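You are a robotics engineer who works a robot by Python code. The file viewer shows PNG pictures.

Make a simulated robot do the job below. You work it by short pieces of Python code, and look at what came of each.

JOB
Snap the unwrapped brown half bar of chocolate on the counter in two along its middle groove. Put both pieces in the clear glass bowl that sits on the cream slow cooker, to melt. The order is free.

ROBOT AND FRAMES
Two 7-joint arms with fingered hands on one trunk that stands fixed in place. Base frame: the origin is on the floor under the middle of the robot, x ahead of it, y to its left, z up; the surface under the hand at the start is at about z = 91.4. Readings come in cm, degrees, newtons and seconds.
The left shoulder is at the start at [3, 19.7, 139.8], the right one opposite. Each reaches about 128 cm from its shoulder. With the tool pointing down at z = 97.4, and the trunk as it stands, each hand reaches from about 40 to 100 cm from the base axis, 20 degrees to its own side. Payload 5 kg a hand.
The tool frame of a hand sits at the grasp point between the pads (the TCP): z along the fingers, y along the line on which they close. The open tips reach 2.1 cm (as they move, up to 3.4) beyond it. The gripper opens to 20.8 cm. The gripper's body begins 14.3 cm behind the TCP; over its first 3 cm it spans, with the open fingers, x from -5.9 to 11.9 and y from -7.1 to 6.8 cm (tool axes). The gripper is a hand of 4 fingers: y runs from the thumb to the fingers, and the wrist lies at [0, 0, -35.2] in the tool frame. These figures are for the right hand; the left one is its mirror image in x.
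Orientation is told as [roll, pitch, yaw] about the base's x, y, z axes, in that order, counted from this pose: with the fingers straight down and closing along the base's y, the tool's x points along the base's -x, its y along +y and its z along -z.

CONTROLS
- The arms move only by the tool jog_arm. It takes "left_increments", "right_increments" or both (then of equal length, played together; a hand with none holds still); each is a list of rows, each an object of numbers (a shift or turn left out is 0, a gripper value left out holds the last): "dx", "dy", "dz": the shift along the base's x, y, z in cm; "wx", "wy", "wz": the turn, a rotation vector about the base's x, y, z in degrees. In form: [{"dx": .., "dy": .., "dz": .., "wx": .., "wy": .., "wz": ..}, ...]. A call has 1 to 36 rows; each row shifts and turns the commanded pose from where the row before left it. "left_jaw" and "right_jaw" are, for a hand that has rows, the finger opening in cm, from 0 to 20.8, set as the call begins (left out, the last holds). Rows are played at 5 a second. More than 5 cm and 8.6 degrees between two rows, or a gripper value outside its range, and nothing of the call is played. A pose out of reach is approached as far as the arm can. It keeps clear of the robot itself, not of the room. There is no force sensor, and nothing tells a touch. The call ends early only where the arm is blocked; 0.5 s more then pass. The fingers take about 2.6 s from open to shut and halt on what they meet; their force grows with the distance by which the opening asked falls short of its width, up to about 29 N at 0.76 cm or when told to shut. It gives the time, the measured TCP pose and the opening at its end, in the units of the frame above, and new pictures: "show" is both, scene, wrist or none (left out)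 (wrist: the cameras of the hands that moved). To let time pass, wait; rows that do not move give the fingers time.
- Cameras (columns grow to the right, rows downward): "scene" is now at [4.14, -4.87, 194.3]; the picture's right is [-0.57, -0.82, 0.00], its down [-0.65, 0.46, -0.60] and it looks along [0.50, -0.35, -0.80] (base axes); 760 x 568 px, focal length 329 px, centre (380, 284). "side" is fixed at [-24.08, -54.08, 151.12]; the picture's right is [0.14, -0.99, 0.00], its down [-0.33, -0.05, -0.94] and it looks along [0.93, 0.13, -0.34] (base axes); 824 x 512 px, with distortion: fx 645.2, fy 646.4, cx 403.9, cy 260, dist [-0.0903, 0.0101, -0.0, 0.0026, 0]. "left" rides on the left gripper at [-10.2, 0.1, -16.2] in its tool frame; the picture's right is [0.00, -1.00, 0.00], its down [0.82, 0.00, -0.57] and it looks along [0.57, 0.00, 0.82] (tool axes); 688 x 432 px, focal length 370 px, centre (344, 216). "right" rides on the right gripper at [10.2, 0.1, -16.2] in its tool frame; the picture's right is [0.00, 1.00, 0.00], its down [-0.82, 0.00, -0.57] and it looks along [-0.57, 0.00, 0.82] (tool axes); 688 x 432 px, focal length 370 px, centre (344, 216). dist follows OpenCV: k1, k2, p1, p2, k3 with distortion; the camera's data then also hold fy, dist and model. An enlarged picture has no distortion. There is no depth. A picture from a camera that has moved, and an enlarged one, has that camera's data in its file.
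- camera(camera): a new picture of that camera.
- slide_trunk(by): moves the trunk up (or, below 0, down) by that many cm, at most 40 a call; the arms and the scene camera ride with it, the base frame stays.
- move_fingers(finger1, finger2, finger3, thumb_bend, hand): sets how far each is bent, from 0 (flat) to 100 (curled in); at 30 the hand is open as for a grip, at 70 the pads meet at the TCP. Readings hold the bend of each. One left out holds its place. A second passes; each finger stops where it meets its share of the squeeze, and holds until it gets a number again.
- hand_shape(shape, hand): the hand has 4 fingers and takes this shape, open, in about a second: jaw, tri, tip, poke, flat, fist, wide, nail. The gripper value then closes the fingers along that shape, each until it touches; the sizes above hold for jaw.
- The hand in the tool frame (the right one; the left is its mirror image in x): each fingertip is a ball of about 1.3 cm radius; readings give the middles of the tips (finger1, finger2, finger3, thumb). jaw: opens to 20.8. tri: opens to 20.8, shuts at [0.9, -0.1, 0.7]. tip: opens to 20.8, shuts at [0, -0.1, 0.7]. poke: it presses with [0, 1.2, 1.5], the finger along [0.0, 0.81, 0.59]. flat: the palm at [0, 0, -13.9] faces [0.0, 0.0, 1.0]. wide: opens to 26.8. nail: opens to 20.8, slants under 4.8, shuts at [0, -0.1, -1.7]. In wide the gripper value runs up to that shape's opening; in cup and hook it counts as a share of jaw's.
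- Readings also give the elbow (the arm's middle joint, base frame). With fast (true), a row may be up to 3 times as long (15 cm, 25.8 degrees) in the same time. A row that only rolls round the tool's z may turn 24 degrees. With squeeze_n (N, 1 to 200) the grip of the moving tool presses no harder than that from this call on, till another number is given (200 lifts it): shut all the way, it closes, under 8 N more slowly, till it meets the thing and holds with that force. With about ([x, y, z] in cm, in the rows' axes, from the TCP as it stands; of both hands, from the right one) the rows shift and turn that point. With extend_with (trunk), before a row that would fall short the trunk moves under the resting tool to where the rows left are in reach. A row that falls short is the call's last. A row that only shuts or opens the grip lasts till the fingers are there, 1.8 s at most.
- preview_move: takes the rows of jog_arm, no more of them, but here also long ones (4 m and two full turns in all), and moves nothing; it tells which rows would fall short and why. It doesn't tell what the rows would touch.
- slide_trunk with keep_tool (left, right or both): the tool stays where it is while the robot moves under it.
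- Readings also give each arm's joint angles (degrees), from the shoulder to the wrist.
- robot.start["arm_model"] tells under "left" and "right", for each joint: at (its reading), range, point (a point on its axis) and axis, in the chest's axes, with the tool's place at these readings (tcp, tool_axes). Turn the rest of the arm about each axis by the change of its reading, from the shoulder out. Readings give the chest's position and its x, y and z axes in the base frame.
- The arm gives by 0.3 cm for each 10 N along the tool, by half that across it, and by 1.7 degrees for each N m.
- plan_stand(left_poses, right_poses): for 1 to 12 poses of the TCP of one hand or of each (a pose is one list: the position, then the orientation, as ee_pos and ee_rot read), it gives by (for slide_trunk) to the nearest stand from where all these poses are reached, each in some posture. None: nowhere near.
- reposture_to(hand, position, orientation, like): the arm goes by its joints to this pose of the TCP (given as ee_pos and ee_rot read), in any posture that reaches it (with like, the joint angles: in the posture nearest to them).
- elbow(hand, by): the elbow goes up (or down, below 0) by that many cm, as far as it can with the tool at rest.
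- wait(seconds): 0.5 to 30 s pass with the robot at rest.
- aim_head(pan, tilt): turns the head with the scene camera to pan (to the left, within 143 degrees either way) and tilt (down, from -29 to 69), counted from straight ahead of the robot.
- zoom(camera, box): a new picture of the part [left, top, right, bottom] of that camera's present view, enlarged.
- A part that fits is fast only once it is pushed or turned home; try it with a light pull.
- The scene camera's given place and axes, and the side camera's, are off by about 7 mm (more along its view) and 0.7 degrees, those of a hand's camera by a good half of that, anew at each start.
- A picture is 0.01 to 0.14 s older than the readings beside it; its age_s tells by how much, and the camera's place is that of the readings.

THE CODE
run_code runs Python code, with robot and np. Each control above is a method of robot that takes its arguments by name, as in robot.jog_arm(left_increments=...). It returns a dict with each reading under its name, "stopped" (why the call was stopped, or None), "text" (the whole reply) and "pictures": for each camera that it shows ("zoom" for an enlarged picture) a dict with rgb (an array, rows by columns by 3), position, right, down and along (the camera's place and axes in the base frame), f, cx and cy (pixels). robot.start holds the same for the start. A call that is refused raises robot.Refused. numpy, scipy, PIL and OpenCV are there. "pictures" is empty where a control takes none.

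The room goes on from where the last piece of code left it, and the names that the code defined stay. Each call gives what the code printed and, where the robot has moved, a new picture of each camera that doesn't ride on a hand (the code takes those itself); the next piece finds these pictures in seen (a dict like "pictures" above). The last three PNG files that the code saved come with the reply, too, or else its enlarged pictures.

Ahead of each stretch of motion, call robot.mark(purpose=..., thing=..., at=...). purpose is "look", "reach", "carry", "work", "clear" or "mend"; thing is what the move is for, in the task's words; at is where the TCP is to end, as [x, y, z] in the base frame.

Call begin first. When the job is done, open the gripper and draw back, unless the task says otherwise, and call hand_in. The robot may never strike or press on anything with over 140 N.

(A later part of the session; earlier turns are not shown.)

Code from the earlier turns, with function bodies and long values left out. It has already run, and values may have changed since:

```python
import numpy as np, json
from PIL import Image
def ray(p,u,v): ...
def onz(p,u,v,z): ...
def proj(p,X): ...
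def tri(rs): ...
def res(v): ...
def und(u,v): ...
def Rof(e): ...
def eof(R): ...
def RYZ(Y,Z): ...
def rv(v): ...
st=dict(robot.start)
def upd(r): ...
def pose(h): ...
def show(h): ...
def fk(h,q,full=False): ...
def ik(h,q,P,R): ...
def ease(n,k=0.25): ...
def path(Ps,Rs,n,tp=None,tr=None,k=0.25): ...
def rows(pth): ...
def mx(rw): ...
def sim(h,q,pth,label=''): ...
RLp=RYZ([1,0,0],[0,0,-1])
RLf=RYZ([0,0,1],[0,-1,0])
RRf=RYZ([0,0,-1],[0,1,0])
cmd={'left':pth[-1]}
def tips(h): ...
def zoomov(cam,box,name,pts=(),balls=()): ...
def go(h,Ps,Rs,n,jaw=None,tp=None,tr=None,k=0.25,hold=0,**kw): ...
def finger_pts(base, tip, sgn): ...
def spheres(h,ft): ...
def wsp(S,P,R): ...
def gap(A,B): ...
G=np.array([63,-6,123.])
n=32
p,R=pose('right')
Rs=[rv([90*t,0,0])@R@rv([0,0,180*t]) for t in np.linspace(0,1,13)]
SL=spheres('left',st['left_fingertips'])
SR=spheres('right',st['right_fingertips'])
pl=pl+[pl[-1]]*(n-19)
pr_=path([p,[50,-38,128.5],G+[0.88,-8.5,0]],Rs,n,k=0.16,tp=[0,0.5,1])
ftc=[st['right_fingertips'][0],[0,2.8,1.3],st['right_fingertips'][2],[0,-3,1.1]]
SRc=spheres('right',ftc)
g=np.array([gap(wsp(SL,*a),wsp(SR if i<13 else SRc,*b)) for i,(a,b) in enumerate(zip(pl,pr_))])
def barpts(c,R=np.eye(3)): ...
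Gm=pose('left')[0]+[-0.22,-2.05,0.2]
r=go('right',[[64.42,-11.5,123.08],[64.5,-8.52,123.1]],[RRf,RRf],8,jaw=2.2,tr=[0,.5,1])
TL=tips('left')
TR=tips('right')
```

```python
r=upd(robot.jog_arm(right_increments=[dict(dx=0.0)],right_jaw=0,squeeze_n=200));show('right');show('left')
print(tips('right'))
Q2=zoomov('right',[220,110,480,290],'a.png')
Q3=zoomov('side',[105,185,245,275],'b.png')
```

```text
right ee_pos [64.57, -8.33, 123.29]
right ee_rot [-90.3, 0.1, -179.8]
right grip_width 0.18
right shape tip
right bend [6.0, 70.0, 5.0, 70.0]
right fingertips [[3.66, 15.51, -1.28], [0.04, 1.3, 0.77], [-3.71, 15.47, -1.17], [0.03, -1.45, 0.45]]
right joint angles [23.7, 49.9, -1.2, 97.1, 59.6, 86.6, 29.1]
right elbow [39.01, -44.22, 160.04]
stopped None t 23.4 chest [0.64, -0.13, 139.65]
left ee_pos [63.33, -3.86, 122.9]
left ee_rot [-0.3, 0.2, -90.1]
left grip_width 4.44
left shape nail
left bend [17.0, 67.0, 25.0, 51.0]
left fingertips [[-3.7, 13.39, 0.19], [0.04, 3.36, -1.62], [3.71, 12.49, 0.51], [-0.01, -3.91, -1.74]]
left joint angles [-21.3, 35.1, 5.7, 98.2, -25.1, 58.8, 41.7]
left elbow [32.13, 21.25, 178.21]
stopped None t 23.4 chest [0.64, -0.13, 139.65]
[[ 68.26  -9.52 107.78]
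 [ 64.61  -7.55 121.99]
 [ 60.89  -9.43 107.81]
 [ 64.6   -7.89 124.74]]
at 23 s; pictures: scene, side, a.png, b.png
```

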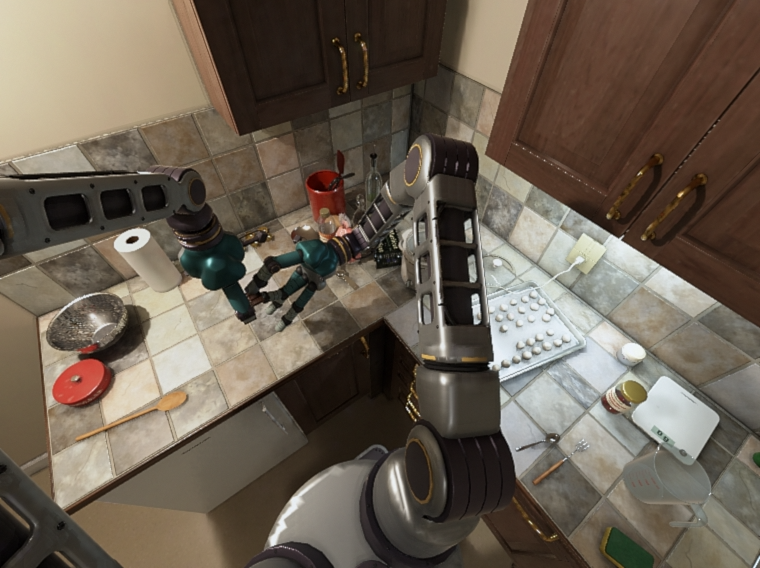

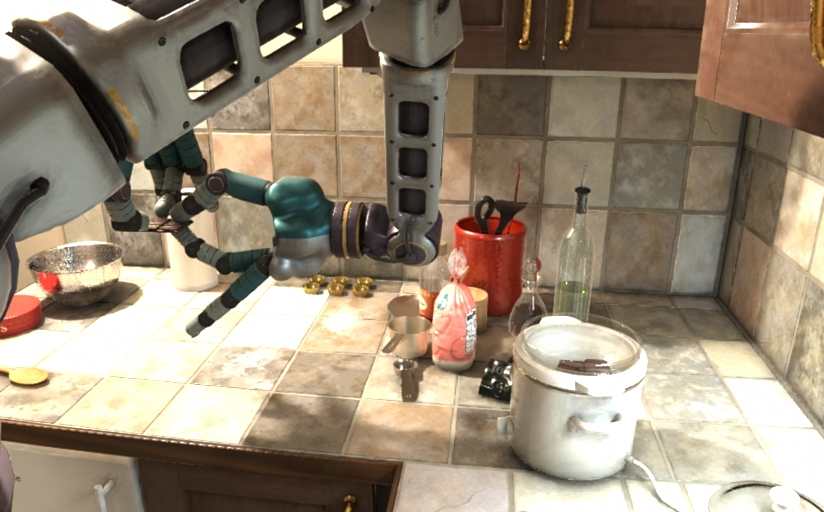

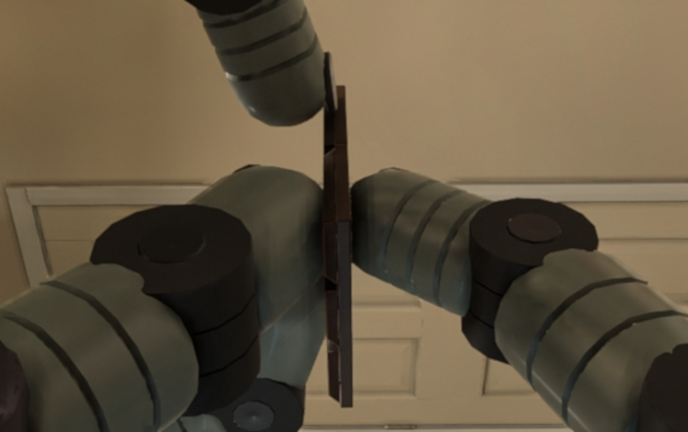

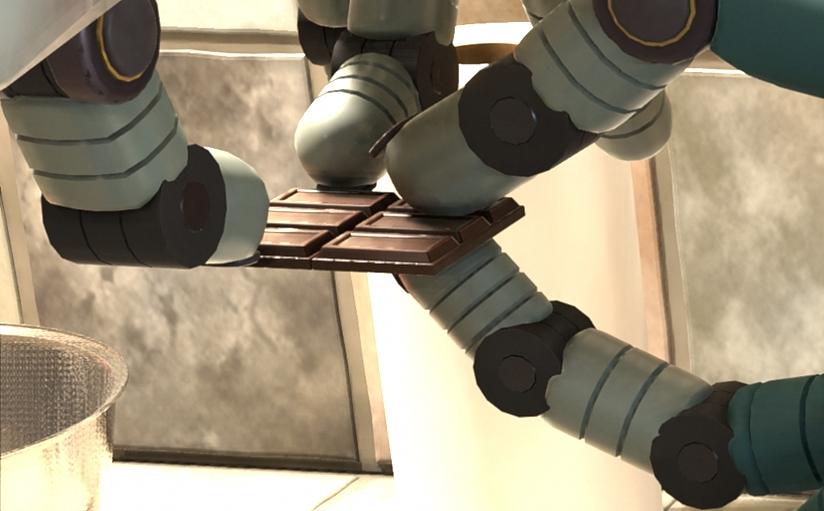

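```python
Gm=np.array([63.15,-5.88,123.25])
stage=Gm+[-1.4,2.5+4.5,-0.05]
Rs=[rv([-90*t,0,0])@RLp@rv([0,0,90*t]) for t in np.linspace(0,1,13)]
print(Rs[-1],RLf)
n=21
pl=path([cmd['left'][0],[62.8,1.5,124.5],[62.1,3.0,124.0],stage],Rs,n,k=0.2,tp=[0,0.3,0.65,1])
def ft_tip(w):
    y=w/2+1.2;z=2.15-1.35*((y-6.5)/5.2)**2
    return [[-3.7,16.3,-1.9],[0,y,z],[3.7,16.3,-1.9],[0,-y-0.3,z-0.25]]
SRn=wsp(spheres('right',st['right_fingertips']),*pose('right'))
bar=np.array([[*(Gm+[x,y,0]),0.3] for x in np.linspace(-2.5,2.5,9) for y in np.linspace(-3.2,3.2,11)])
gg=[]
for i,a in enumerate(pl):
    S=wsp(spheres('left',ft_tip(max(2.8,20.8-8*0.2*(i+1.3)))),*a);gg.append((gap(S,SRn),gap(S,bar)))
print(np.round(np.array(gg).T,1),mx(rows(pl)))
q=sim('left',st['left_joint angles'],pl)
print(robot.preview_move(left_increments=rows(pl))['text'])
```

```text
[[ 1.  0.  0.]
 [ 0. -0. -1.]
 [-0.  1. -0.]] [[ 1.  0.  0.]
 [ 0.  0. -1.]
 [-0.  1.  0.]]
[[5.4 4.9 4.6 4.5 4.6 4.2 4.1 4.  4.1 4.5 5.2 5.4 5.5 5.6 5.7 5.7 5.7 5.6
  5.4 5.3 5.2 5.2]
 [5.4 4.6 4.  3.3 2.8 2.  1.  0.4 0.3 0.8 1.5 1.8 2.  2.2 2.3 2.3 2.3 2.2
  2.1 1.9 1.9 1.8]] (np.float64(1.27), np.float64(7.42))
 left [  63.   73.   62.  105.    9.   51. -114.] err 0.0 elbow [ 28.  61. 137.] wrist [ 62.  36. 123.]
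every row is in reach
left fingertips at the last pose, as now bent (base frame): [[58.0, 1.1, 136.8], [61.7, 2.9, 126.6], [65.4, 0.7, 135.8], [61.7, 3.0, 119.4]]
at 23 s; pictures: scene, side
```

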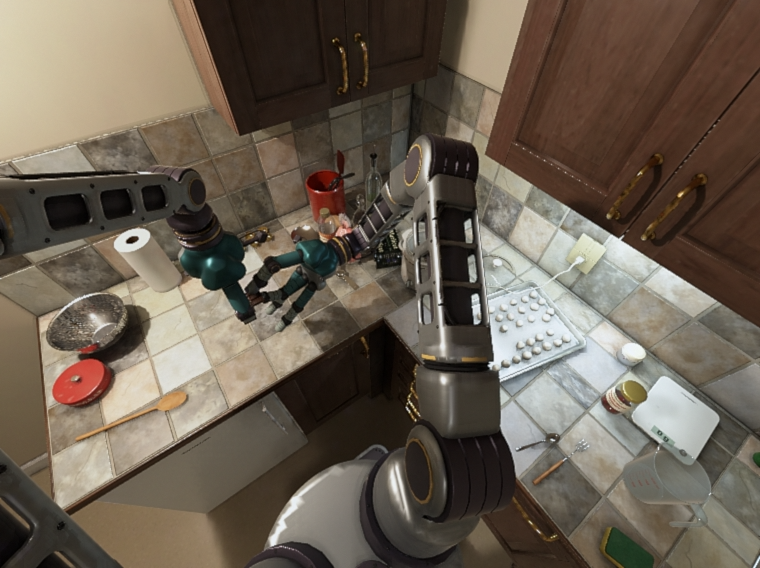

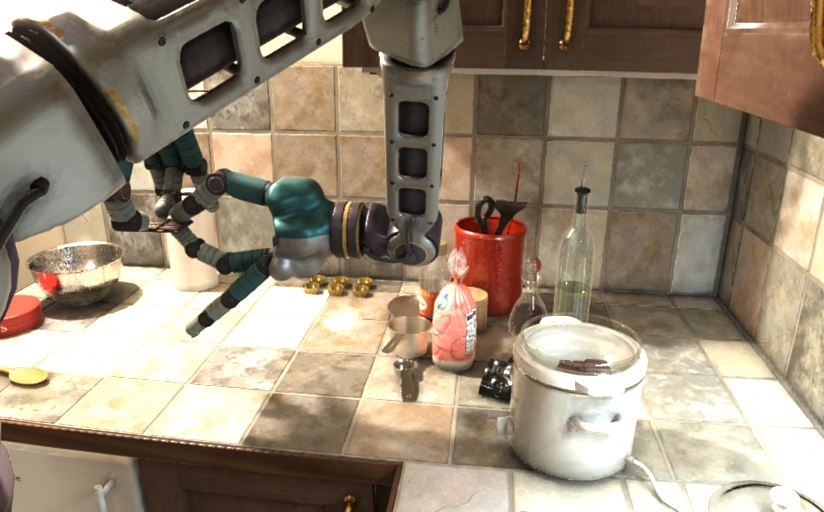

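```python
pl=path([cmd['left'][0],[62.8,3.3,125.0],[62.1,4.2,124.2],stage],Rs,n,k=0.2,tp=[0,0.25,0.6,1])
gg=[]
for i,a in enumerate(pl):
    S=wsp(spheres('left',ft_tip(max(2.8,20.8-8*0.2*(i+1.3)))),*a);gg.append((gap(S,SRn),gap(S,bar)))
gg=np.array(gg);print(np.round(gg.T,1),mx(rows(pl)))
assert gg[:,1].min()>1.6
robot.mark(purpose='reach',thing='left half of the chocolate bar, by its faces',at=[61.75,-3.4,123.2])
upd(robot.hand_shape(shape='tip',hand='left'));show('left');print(st['right_grip_width'])
Q2=zoomov('right',[220,110,480,290],'a.png')
r=upd(robot.jog_arm(left_increments=rows(pl),left_jaw=2.6,squeeze_n=200));cmd['left']=pl[-1];show('left');show('right')
TL=tips('left');TR=tips('right');print(TL,TR)
Q1=zoomov('left',[200,60,490,260],'b.png',pts=barpts(Gm),balls=[TL[1],TL[3],TR[1],TR[3]])
Q3=zoomov('side',[85,175,245,275],'c.png')
```

```text
[[5.4 5.  4.9 5.2 5.8 6.1 6.1 5.9 5.9 6.2 6.7 6.7 6.8 6.8 6.7 6.5 6.3 6.
  5.6 5.4 5.2 5.2]
 [5.4 4.6 4.  3.4 3.2 2.7 2.4 2.  2.1 2.5 3.1 3.1 3.2 3.2 3.2 3.  2.8 2.5
  2.2 2.  1.9 1.8]] (np.float64(2.04), np.float64(7.42))
left ee_pos [63.31, -3.82, 122.86]
left ee_rot [-0.2, 0.2, -90.1]
left grip_width 19.38
left shape tip
left bend [1.0, 33.0, 0.0, 33.0]
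left fingertips [[-3.75, 16.22, -1.82], [0.02, 10.85, 0.95], [3.74, 16.3, -1.95], [0.03, -11.34, 0.75]]
left joint angles [-21.3, 35.1, 5.7, 98.2, -25.1, 58.7, 41.7]
left elbow [32.13, 21.25, 178.21]
stopped None t 24.3 chest [0.64, -0.13, 139.65]
0.26
left ee_pos [61.56, 1.38, 123.2]
left ee_rot [90.0, 0.2, 180.0]
left grip_width 2.51
left shape tip
left bend [5.0, 65.0, 0.0, 65.0]
left fingertips [[-3.71, 15.45, -1.02], [0.02, 2.5, 0.87], [3.72, 16.06, -1.72], [-0.03, -2.77, 0.54]]
left joint angles [62.4, 71.0, 60.2, 105.4, 12.5, 51.1, -116.7]
left elbow [27.5, 60.95, 139.44]
stopped None t 30.0 chest [0.53, -0.03, 139.74]
right ee_pos [64.36, -8.23, 123.26]
right ee_rot [-90.3, 0.1, -179.8]
right grip_width 0.26
right shape tip
right bend [25.0, 70.0, 21.0, 70.0]
right fingertips [[3.73, 12.47, 0.49], [0.04, 1.3, 0.77], [-3.68, 13.05, 0.4], [0.03, -1.45, 0.45]]
right joint angles [23.7, 49.9, -1.2, 97.0, 59.6, 86.6, 29.1]
right elbow [39.01, -44.22, 160.04]
stopped None t 30.0 chest [0.53, -0.03, 139.74]
[[ 57.8    2.4  138.64]
 [ 61.57   0.51 125.7 ]
 [ 65.22   3.1  139.27]
 [ 61.54   0.84 120.43]] [[ 68.11  -7.66 110.8 ]
 [ 64.4   -7.45 121.96]
 [ 60.7   -7.77 110.21]
 [ 64.39  -7.79 124.71]]
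at 30 s; pictures: scene, side, a.png, b.png, c.png
```

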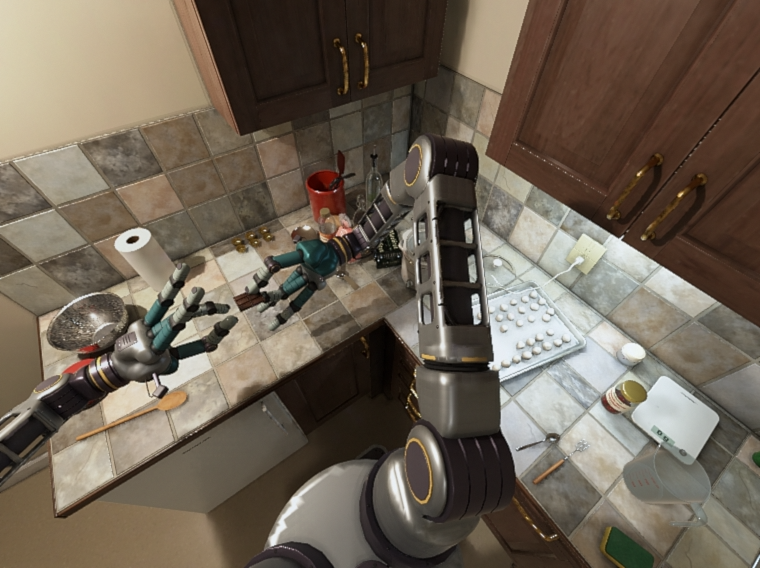

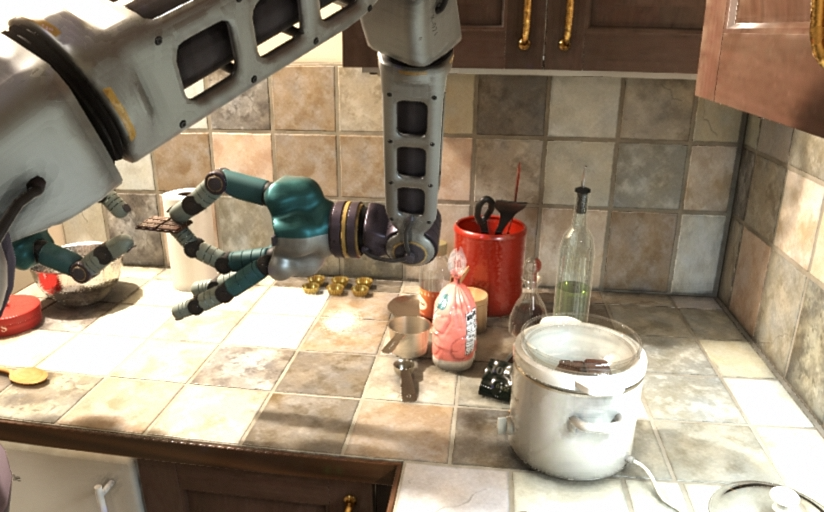

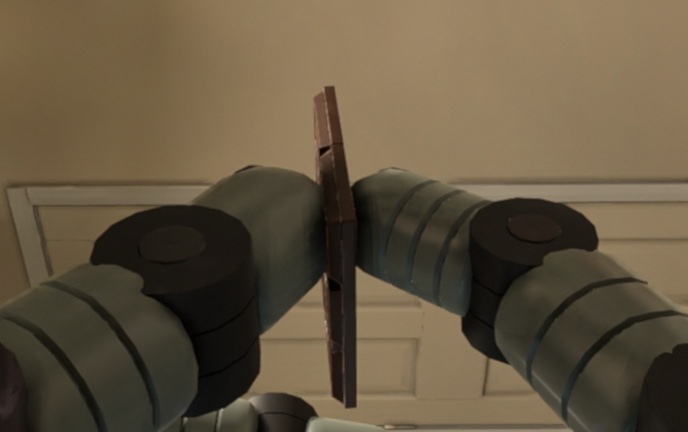

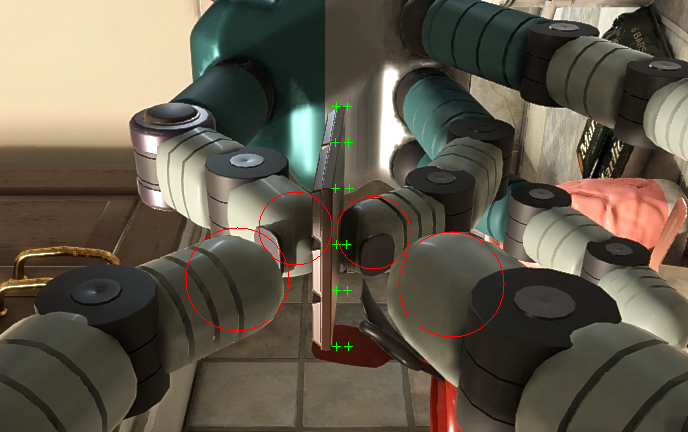

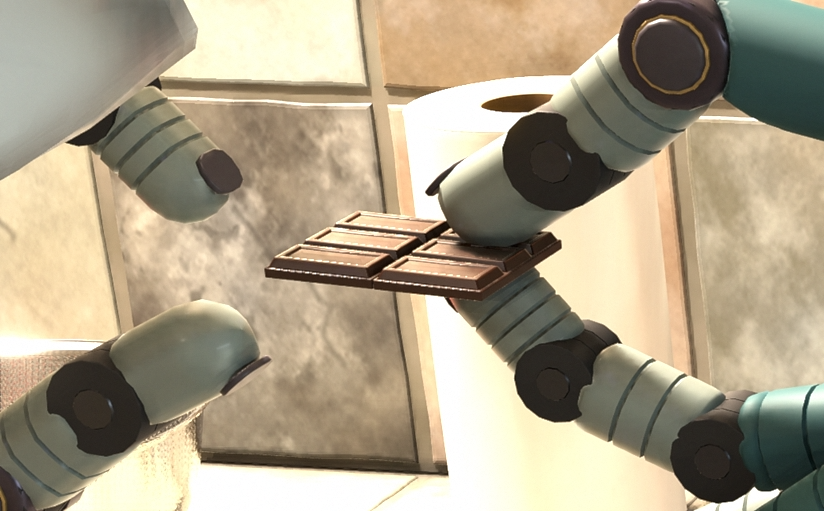

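```python
SR=spheres('right',st['right_fingertips'])
ftl=[[-3.7,12.5,0.5],[0,1.3,0.77],[3.7,12.5,0.5],[0,-1.45,0.45]]
SL=spheres('left',ftl)
pR,RR=pose('right');pL=np.array([61.6,-3.35,123.45])
def bendpose(P,R,ang,c=0.62):
    C=P+R[:,2]*c;Q=rv([ang,0,0]);return C+Q@(P-C),Q@R
for th in range(0,41,5):
    A=wsp(SL,*bendpose(pL,RLf,-th));B=wsp(SR,*bendpose(pR,RR,th))
    idx=[i for i in range(len(B)) if i<15 or 30<=i<45]
    print(th,round(gap(A,B),2),'spare',round(gap(A,B[idx]),2),'wrists',A[-4,:3],B[-4,:3])
robot.mark(purpose='reach',thing='left half of the chocolate bar, by its faces',at=[61.6,-3.35,123.45])
r=go('left',[[61.78,-1.0,123.45],[61.78,-3.55,123.45]],[RLf],7,jaw=2.0)
TL=tips('left');TR=tips('right');print(TL,TR)
Q1=zoomov('left',[200,100,490,300],'b.png')
Q3=zoomov('side',[105,185,225,265],'c.png')
Q5=zoomov('scene',[210,265,290,330],'a.png')
```

```text
0 1.59 spare 7.78 wrists [ 61.6   31.65 123.45] [ 64.48 -43.23 123.08]
5 1.4 spare 6.91 wrists [ 61.6   31.51 120.35] [ 64.48 -43.08 119.97]
10 1.22 spare 5.77 wrists [ 61.6   31.11 117.26] [ 64.48 -42.66 116.89]
15 1.05 spare 4.17 wrists [ 61.6   30.44 114.23] [ 64.48 -41.97 113.86]
20 0.89 spare 2.47 wrists [ 61.6   29.5  111.27] [ 64.48 -41.02 110.91]
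25 0.74 spare 0.93 wrists [ 61.6   28.31 108.4 ] [ 64.48 -39.81 108.04]
30 -0.36 spare -0.36 wrists [ 61.6   26.88 105.64] [ 64.48 -38.36 105.29]
35 -1.67 spare -1.67 wrists [ 61.6   25.21 103.02] [ 64.48 -36.68 102.68]
40 -2.47 spare -2.47 wrists [ 61.6   23.32 100.55] [ 64.48 -34.78 100.22]
max step (np.float64(0.87), np.float64(0.0))
left ee_pos [61.68, -3.34, 123.44]
left ee_rot [90.0, 0.2, 179.9]
left grip_width 2.1
left shape tip
left bend [0.0, 66.0, 0.0, 66.0]
left fingertips [[-3.68, 16.37, -1.93], [0.01, 2.34, 0.81], [3.71, 16.39, -2.1], [-0.05, -2.51, 0.48]]
left joint angles [59.5, 72.5, 60.5, 107.3, 12.8, 45.9, -116.6]
left elbow [29.5, 59.55, 138.38]
stopped None t 32.0 chest [0.54, -0.05, 139.74]
[[ 57.95  -1.4  139.8 ]
 [ 61.68  -4.15 125.78]
 [ 65.34  -1.25 139.84]
 [ 61.64  -3.82 120.93]] [[ 68.12  -7.68 110.8 ]
 [ 64.41  -7.47 121.96]
 [ 60.71  -7.79 110.21]
 [ 64.4   -7.81 124.71]]
at 32 s; pictures: scene, side, b.png, c.png, a.png
```

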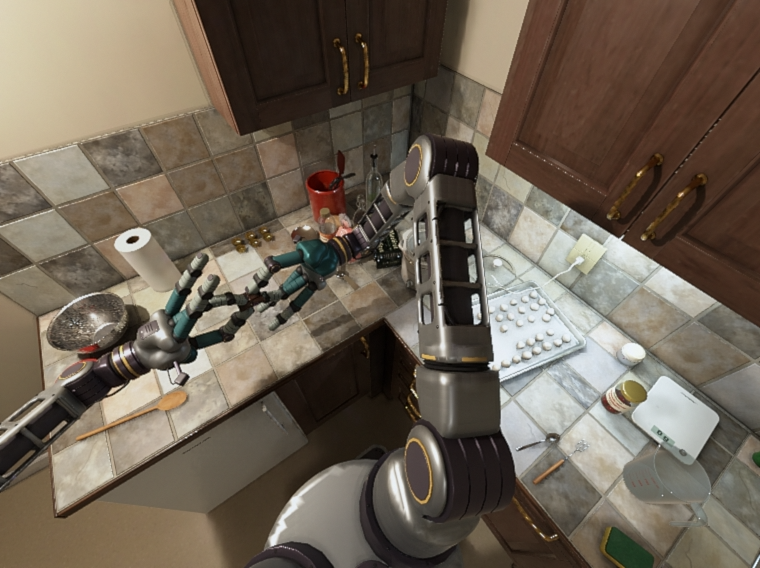

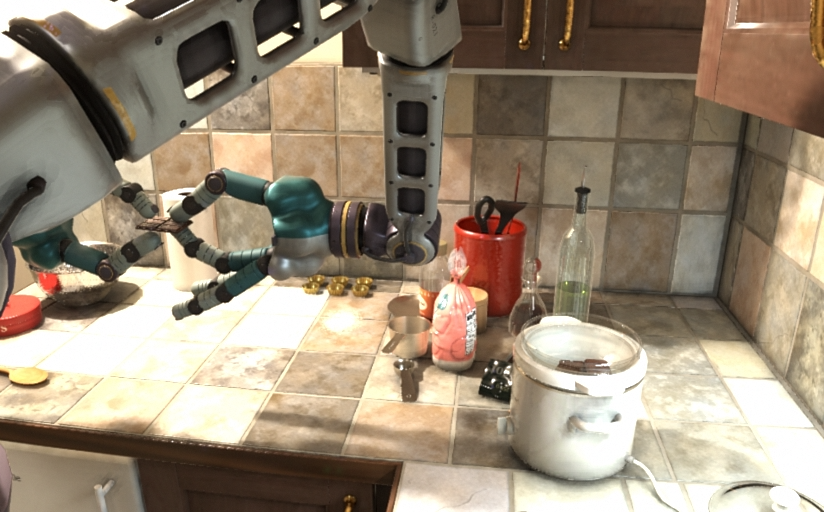

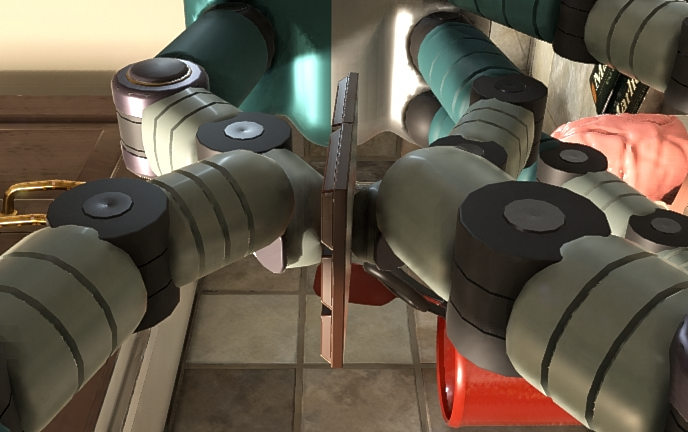

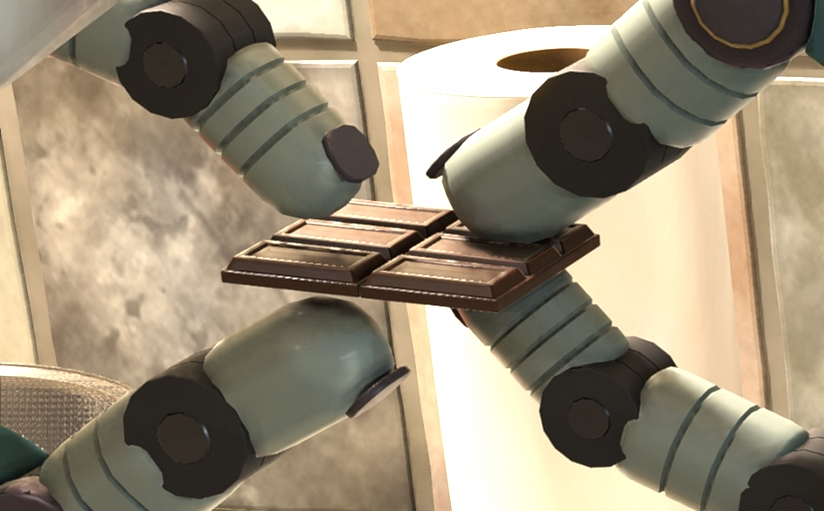

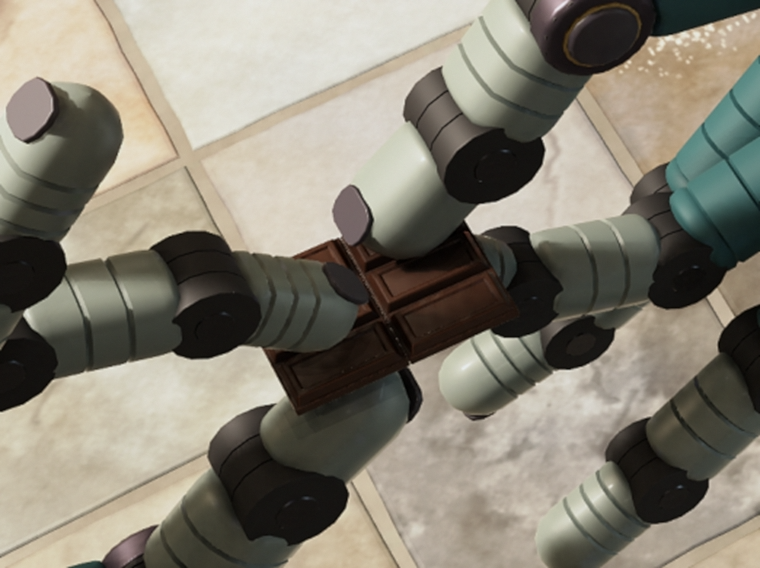

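```python
r=upd(robot.jog_arm(left_increments=[dict(dx=0.0)],left_jaw=0));show('left');show('right')
Q1=zoomov('left',[200,100,490,300],'b.png')
Q3=zoomov('side',[105,185,225,265],'c.png')
cL=cmd['left'];cR=cmd['right']
def bendpath(a0,a1,n):
    ss=a0+(a1-a0)*ease(n,0.25)
    return [bendpose(*cL,-t) for t in ss],[bendpose(*cR,t) for t in ss]
bl,br=bendpath(0,30,10)
print(robot.preview_move(left_increments=rows(bl),right_increments=rows(br))['text'])
```

```text
left ee_pos [61.71, -3.37, 123.43]
left ee_rot [90.0, 0.2, 179.9]
left grip_width 0.31
left shape tip
left bend [14.0, 70.0, 15.0, 69.0]
left fingertips [[-3.73, 14.11, -0.24], [-0.05, 1.25, 0.67], [3.69, 14.04, -0.21], [0.02, -1.53, 0.51]]
left joint angles [59.4, 72.6, 60.5, 107.3, 12.8, 45.8, -116.6]
left elbow [30.07, 59.36, 138.5]
stopped None t 33.9 chest [0.54, -0.05, 139.74]
right ee_pos [64.36, -8.21, 123.27]
right ee_rot [-90.3, 0.1, -179.9]
right grip_width 0.26
right shape tip
right bend [25.0, 70.0, 21.0, 70.0]
right fingertips [[3.73, 12.47, 0.49], [0.04, 1.3, 0.77], [-3.68, 13.05, 0.4], [0.03, -1.45, 0.45]]
right joint angles [23.7, 49.9, -1.2, 97.1, 59.6, 86.6, 29.1]
right elbow [39.01, -44.22, 160.04]
stopped None t 33.9 chest [0.54, -0.05, 139.74]
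every row is in reach
left fingertips at the last pose, as now bent (base frame): [[58.0, 3.9, 135.4], [61.7, -3.4, 124.6], [65.4, 3.8, 135.3], [61.7, -4.6, 122.2]]
right fingertips at the last pose, as now bent (base frame): [[68.2, -1.6, 112.4], [64.4, -6.9, 122.2], [60.8, -1.4, 111.8], [64.4, -8.6, 124.4]]
at 34 s; pictures: scene, side, b.png, c.png
```

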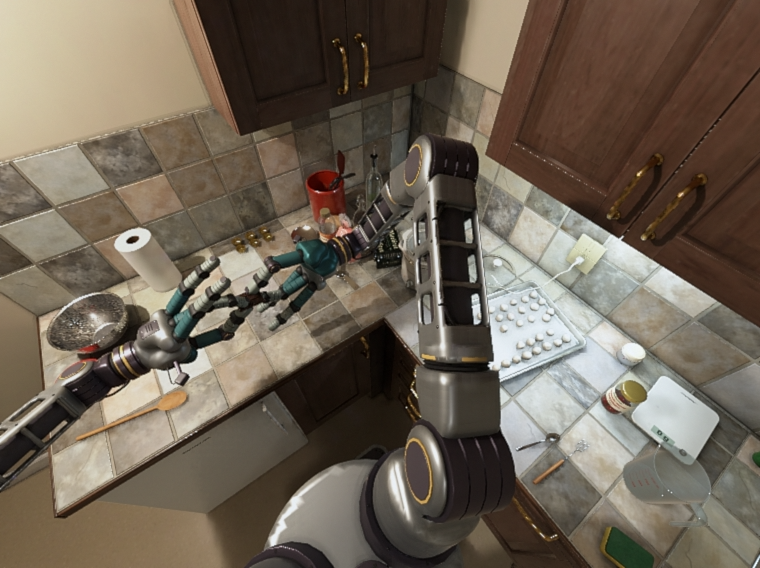

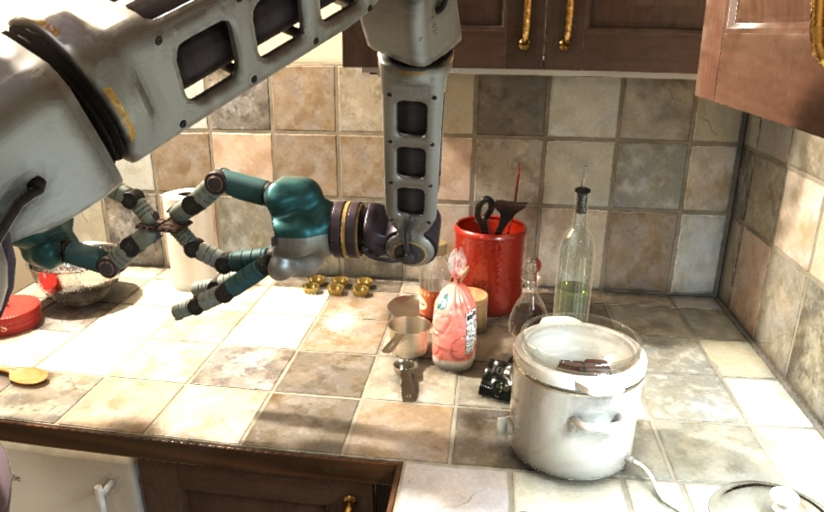

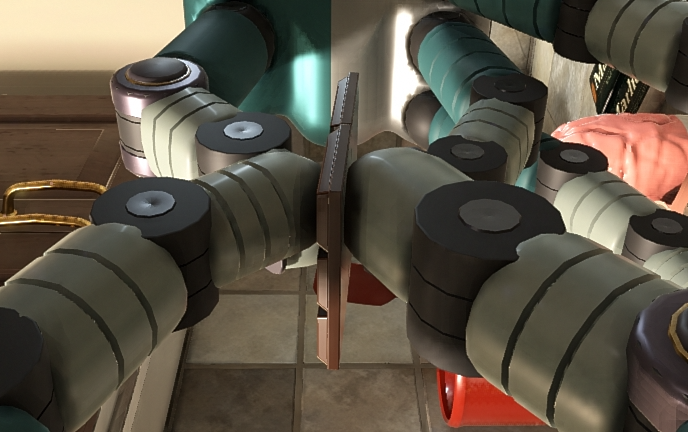

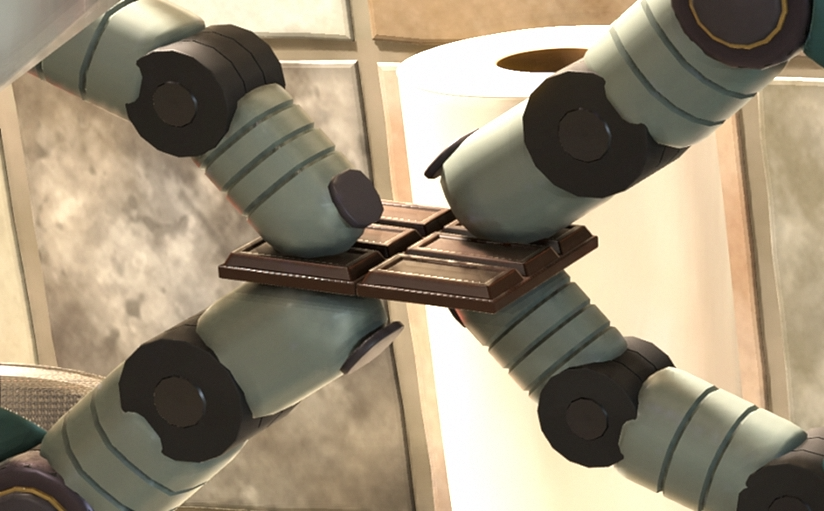

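```python
robot.mark(purpose='work',thing='snap the chocolate along its middle groove',at=[64.4,-8.3,123.0])
bl,br=bendpath(0,18,9);print(mx(rows(bl)))
r=upd(robot.jog_arm(left_increments=rows(bl),right_increments=rows(br)));cmd['left']=bl[-1];cmd['right']=br[-1];show('left');show('right')
Q1=zoomov('left',[200,100,490,300],'b.png')
Q2=zoomov('right',[200,100,490,300],'a.png')
Q3=zoomov('side',[105,185,225,265],'c.png')
```

```text
(np.float64(0.03), np.float64(2.6))
left ee_pos [61.69, -3.41, 123.28]
left ee_rot [107.5, 0.2, 179.7]
left grip_width 0.26
left shape tip
left bend [25.0, 70.0, 25.0, 70.0]
left fingertips [[-3.74, 12.42, 0.69], [0.06, 1.39, 0.73], [3.73, 12.5, 0.59], [-0.02, -1.38, 0.42]]
left joint angles [61.9, 88.0, 61.6, 101.2, 14.8, 54.6, -123.6]
left elbow [29.07, 57.35, 125.39]
stopped None t 36.2 chest [0.55, -0.06, 139.74]
right ee_pos [64.4, -8.36, 122.96]
right ee_rot [-107.8, 0.1, 180.0]
right grip_width 0.23
right shape tip
right bend [25.0, 70.0, 21.0, 70.0]
right fingertips [[3.68, 12.43, 0.58], [-0.03, 1.17, 0.7], [-3.68, 13.05, 0.4], [-0.06, -1.6, 0.48]]
right joint angles [29.2, 61.2, 4.1, 91.8, 63.0, 97.2, 25.4]
right elbow [41.57, -46.49, 151.06]
stopped None t 36.2 chest [0.55, -0.06, 139.74]
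at 36 s; pictures: scene, side, b.png, a.png, c.png
```

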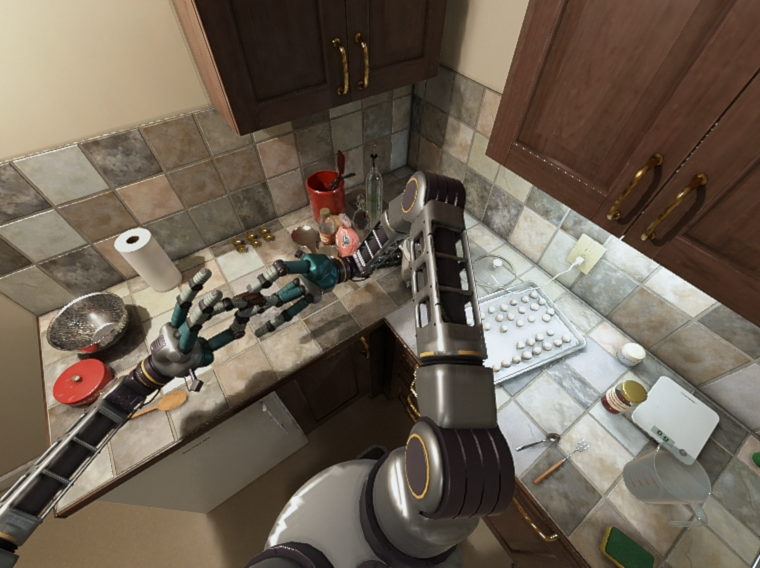

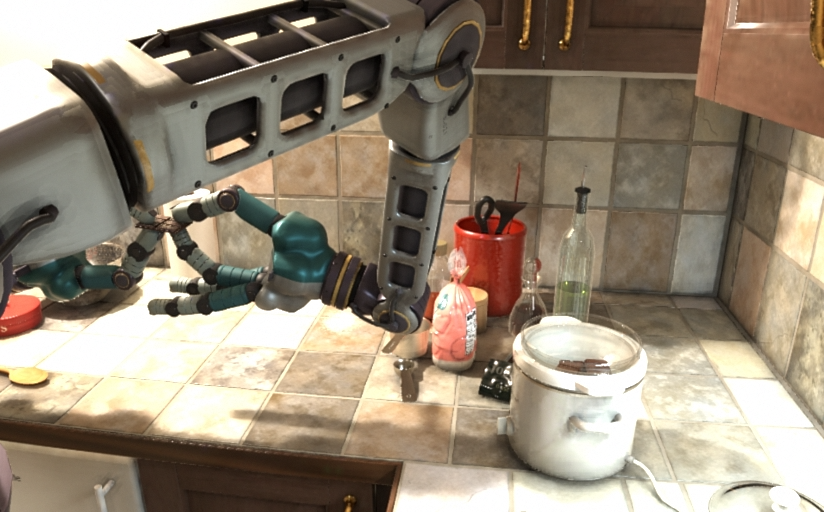

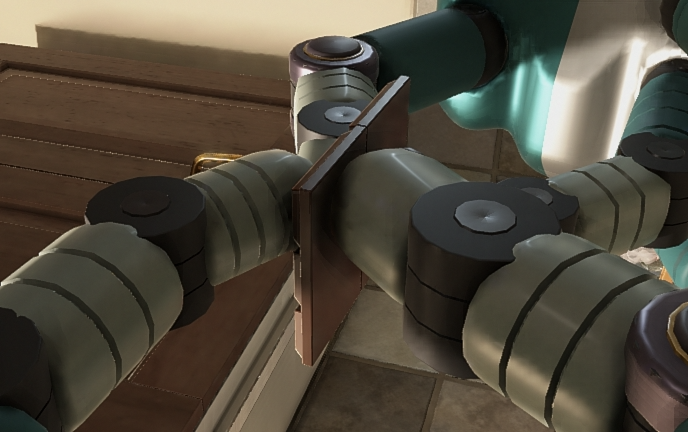

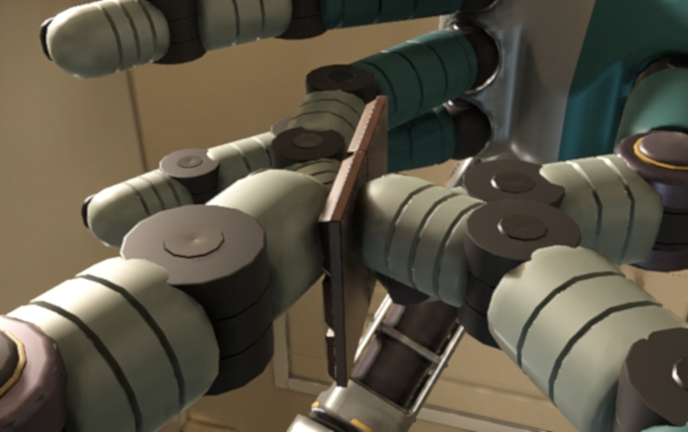

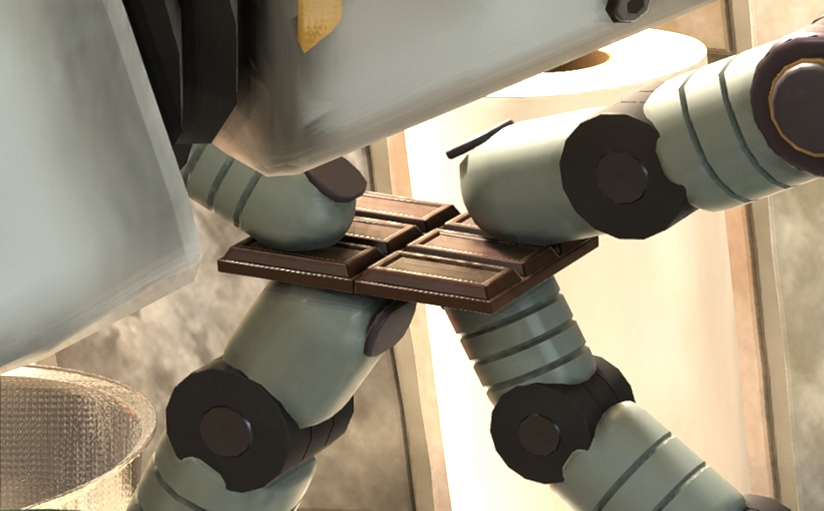

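```python
bl,br=bendpath(18,26,6)
r=upd(robot.jog_arm(left_increments=rows(bl),right_increments=rows(br)));cmd['left']=bl[-1];cmd['right']=br[-1];show('left');show('right')
Q1=zoomov('left',[200,100,490,300],'b.png')
Q3=zoomov('side',[85,185,245,325],'c.png')
Q5=zoomov('scene',[210,270,290,335],'a.png')
```

```text
left ee_pos [61.65, -3.41, 123.28]
left ee_rot [115.2, 0.4, 179.7]
left grip_width 0.2
left shape tip
left bend [25.0, 69.0, 25.0, 70.0]
left fingertips [[-3.74, 12.42, 0.69], [-0.03, 1.52, 0.89], [3.73, 12.5, 0.59], [0.02, -1.29, 0.31]]
left joint angles [62.3, 94.2, 62.3, 98.6, 15.9, 58.6, -126.0]
left elbow [28.49, 55.63, 120.12]
stopped None t 38.0 chest [0.66, -0.02, 139.27]
right ee_pos [64.43, -8.14, 123.01]
right ee_rot [-115.4, -0.2, -179.9]
right grip_width 0.25
right shape tip
right bend [25.0, 70.0, 21.0, 69.0]
right fingertips [[3.68, 12.43, 0.58], [-0.03, 1.17, 0.7], [-3.68, 13.05, 0.4], [-0.01, -1.7, 0.6]]
right joint angles [31.2, 65.7, 7.5, 89.6, 63.8, 100.8, 25.4]
right elbow [42.23, -46.63, 146.46]
stopped None t 38.0 chest [0.66, -0.02, 139.27]
at 38 s; pictures: scene, side, b.png, c.png, a.png
```

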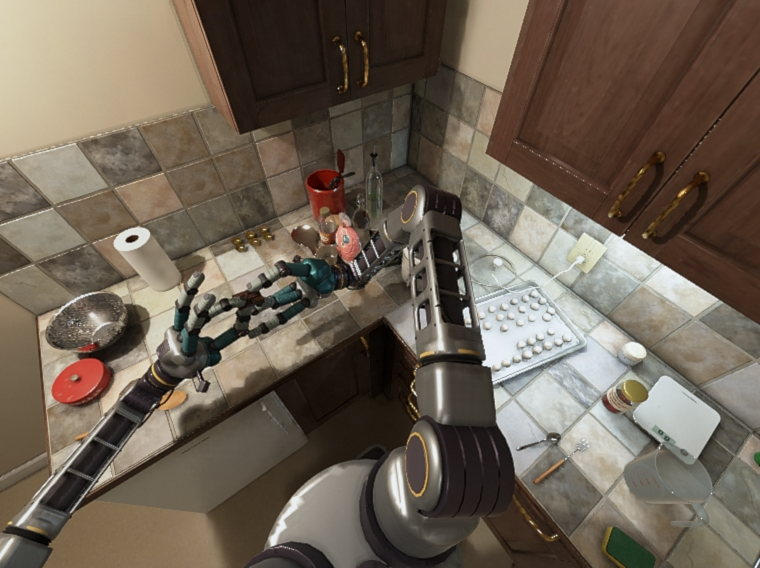

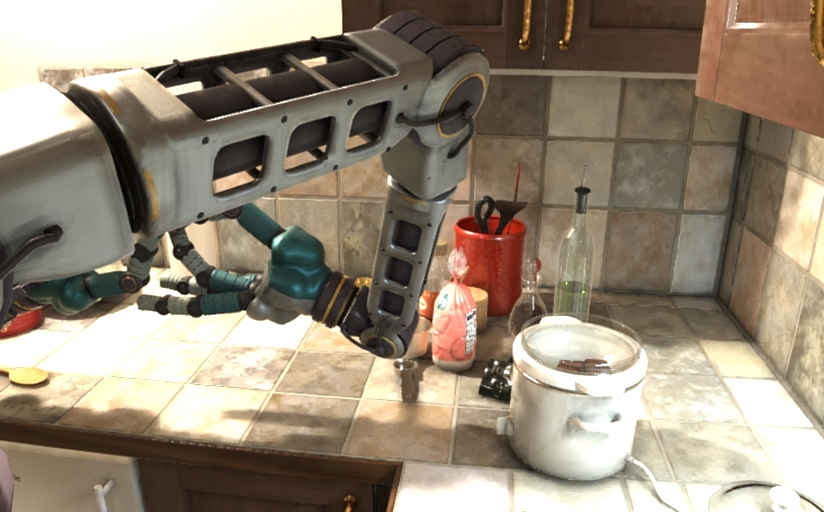

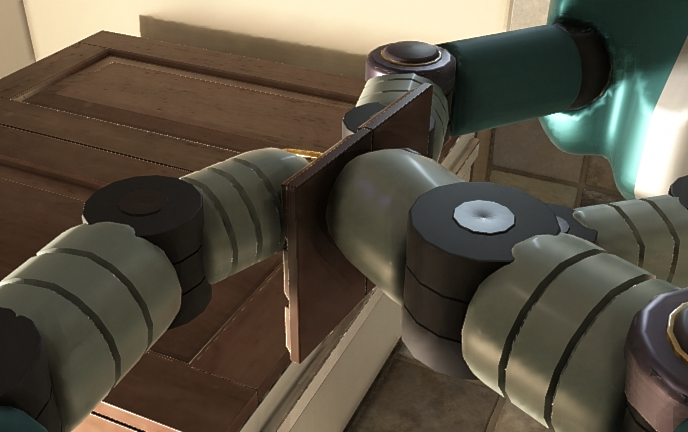

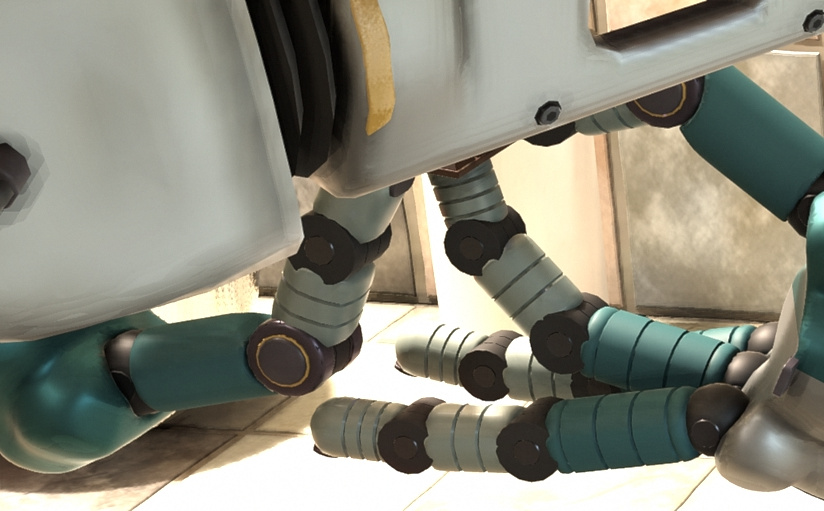

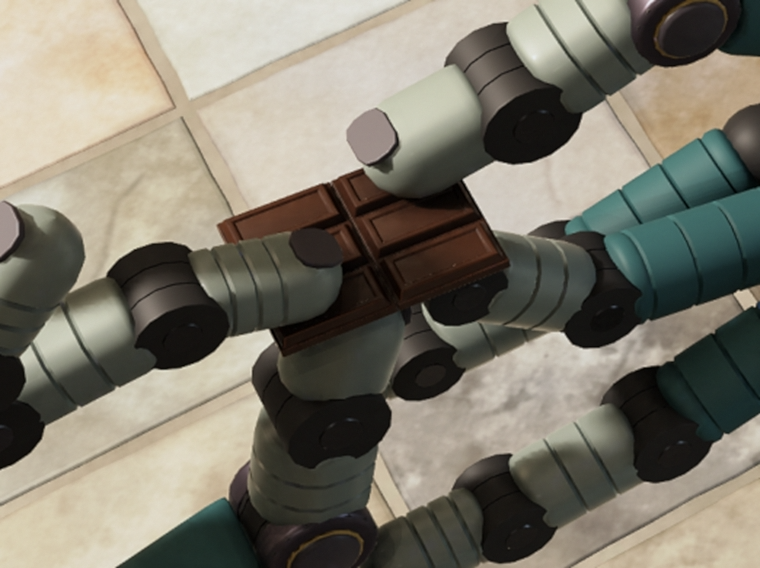

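```python
r=upd(robot.move_fingers(finger1=0,finger3=0,hand='right'));show('right');show('left')
Q1=zoomov('left',[200,100,490,300],'b.png')
Q2=zoomov('right',[200,100,490,300],'a.png')
SR=spheres('right',st['right_fingertips']);SL=spheres('left',st['left_fingertips'])
for th in range(26,47,4):
    A=wsp(SL,*bendpose(*cL,-th));B=wsp(SR,*bendpose(*cR,th))
    idx=[i for i in range(len(B)) if i<15 or 30<=i<45]
    print(th,round(gap(A,B),2),'spare',round(gap(A,B[idx]),2),'wrists',A[-4,:3],B[-4,:3])
bl,br=bendpath(26,42,8)
print(robot.preview_move(left_increments=rows(bl),right_increments=rows(br))['text'])
```

```text
right ee_pos [64.47, -8.16, 122.96]
right ee_rot [-115.4, -0.3, -179.8]
right grip_width 16.37
right shape fingers
right bend [5.0, 70.0, 7.0, 69.0]
right fingertips [[3.72, 15.7, -1.51], [-0.03, 1.17, 0.7], [-3.68, 15.43, -1.22], [-0.01, -1.7, 0.6]]
right joint angles [31.2, 65.8, 7.5, 89.5, 63.8, 100.8, 25.4]
right elbow [42.23, -46.63, 146.46]
stopped None t 38.9 chest [0.67, -0.03, 139.26]
left ee_pos [61.68, -3.43, 123.24]
left ee_rot [115.2, 0.3, 179.7]
left grip_width 0.17
left shape tip
left bend [25.0, 69.0, 25.0, 70.0]
left fingertips [[-3.74, 12.42, 0.69], [-0.03, 1.52, 0.89], [3.73, 12.5, 0.59], [0.02, -1.29, 0.31]]
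left joint angles [62.3, 94.2, 62.3, 98.6, 15.9, 58.5, -126.0]
left elbow [28.49, 55.63, 120.12]
stopped None t 38.9 chest [0.67, -0.03, 139.26]
26 0.92 spare 3.6 wrists [ 61.78  27.85 107.84] [ 64.5  -39.92 107.49]
30 0.68 spare 2.43 wrists [ 61.78  26.68 105.64] [ 64.5  -38.75 105.29]
34 0.29 spare 1.04 wrists [ 61.78  25.36 103.53] [ 64.5  -37.43 103.18]
38 -0.49 spare -0.49 wrists [ 61.78  23.9  101.52] [ 64.5  -35.97 101.17]
42 -1.8 spare -1.8 wrists [61.78 22.3  99.62] [ 64.5  -34.37  99.27]
46 -2.28 spare -2.28 wrists [61.78 20.57 97.83] [ 64.5  -32.64  97.48]
every row is in reach
left fingertips at the last pose, as now bent (base frame): [[58.0, 4.3, 132.7], [61.7, -3.2, 124.8], [65.4, 4.4, 132.8], [61.7, -4.7, 122.4]]
right fingertips at the last pose, as now bent (base frame): [[68.2, 1.3, 110.2], [64.4, -6.9, 122.4], [60.8, 1.3, 110.6], [64.4, -8.9, 124.5]]
at 39 s; pictures: scene, side, b.png, a.png
```

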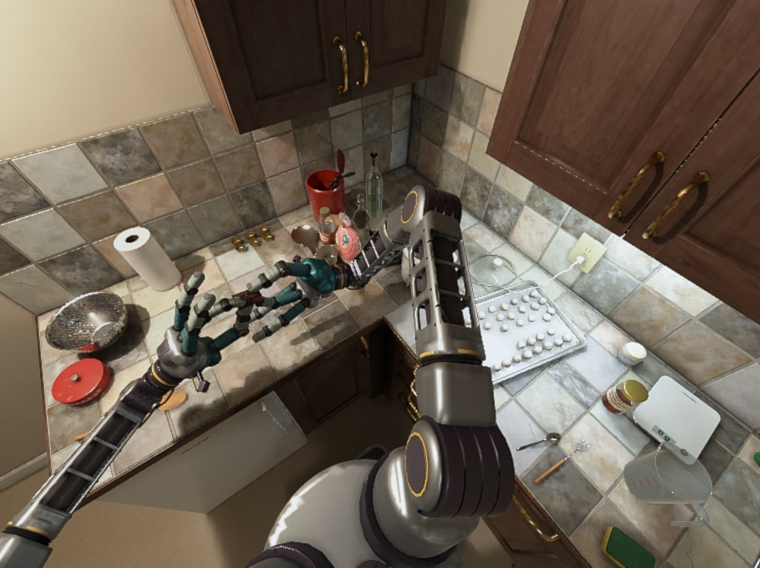

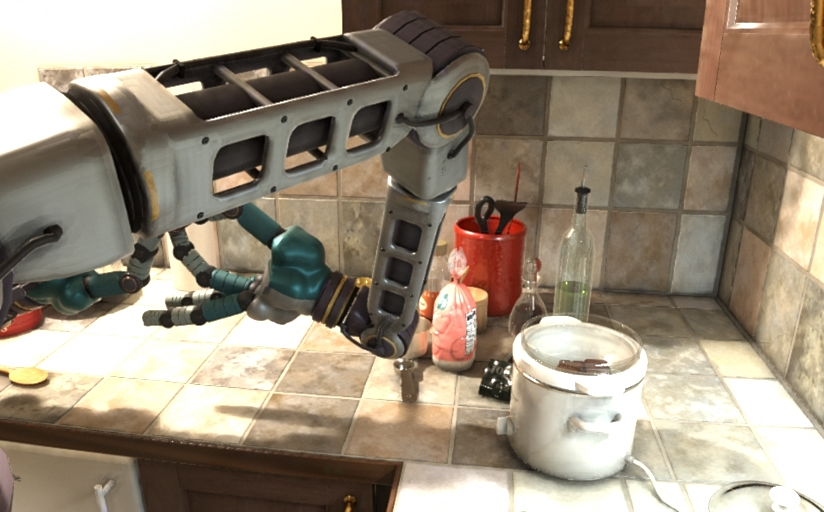

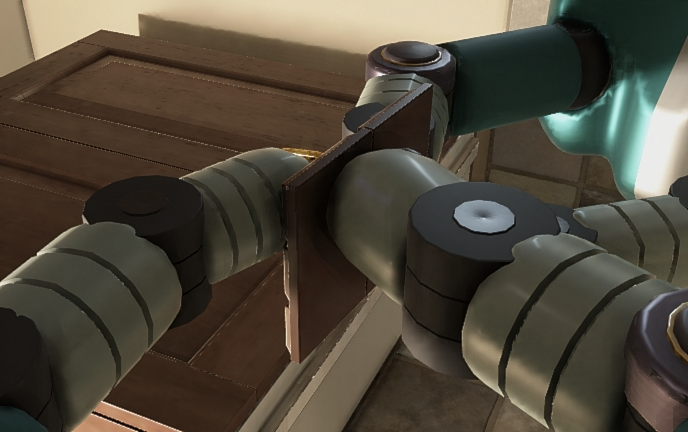

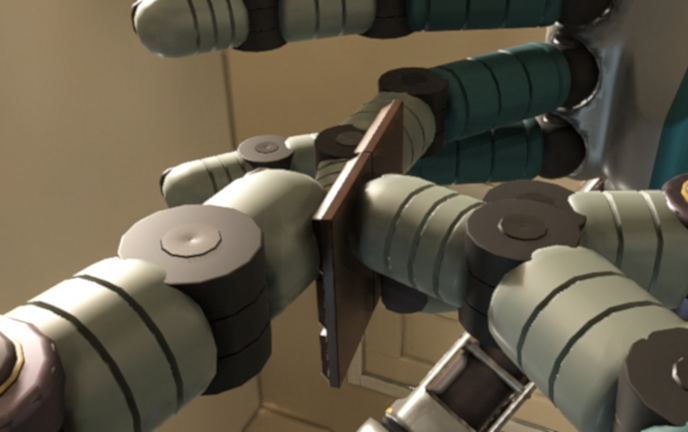

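```python
robot.mark(purpose='work',thing='snap the chocolate along its middle groove',at=[64.4,-8.3,122.9])
bl,br=bendpath(26,34,6)
r=upd(robot.jog_arm(left_increments=rows(bl),right_increments=rows(br)));cmd['left']=bl[-1];cmd['right']=br[-1];show('left');show('right')
Q1=zoomov('left',[200,100,490,300],'b.png')
Q2=zoomov('right',[200,100,490,300],'c.png')
Q5=zoomov('scene',[210,270,290,335],'a.png')
```

```text
left ee_pos [61.73, -3.55, 123.12]
left ee_rot [122.8, 0.2, 180.0]
left grip_width 0.18
left shape tip
left bend [25.0, 68.0, 25.0, 70.0]
left fingertips [[-3.74, 12.42, 0.69], [0.06, 1.66, 1.02], [3.73, 12.5, 0.59], [0.02, -1.29, 0.31]]
left joint angles [62.1, 100.4, 62.6, 95.3, 17.2, 63.0, -128.4]
left elbow [28.18, 53.08, 116.16]
stopped None t 40.6 chest [0.49, -0.05, 139.28]
right ee_pos [64.37, -8.12, 122.9]
right ee_rot [-122.9, 0.3, -179.8]
right grip_width 16.94
right shape fingers
right bend [2.0, 70.0, 6.0, 70.0]
right fingertips [[3.68, 16.07, -1.74], [-0.03, 1.17, 0.7], [-3.69, 15.52, -1.3], [-0.12, -1.81, 0.56]]
right joint angles [37.5, 72.2, 17.3, 86.6, 59.9, 100.3, 27.2]
right elbow [40.77, -49.17, 139.98]
stopped None t 40.6 chest [0.49, -0.05, 139.28]
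at 41 s; pictures: scene, side, b.png, c.png, a.png
```

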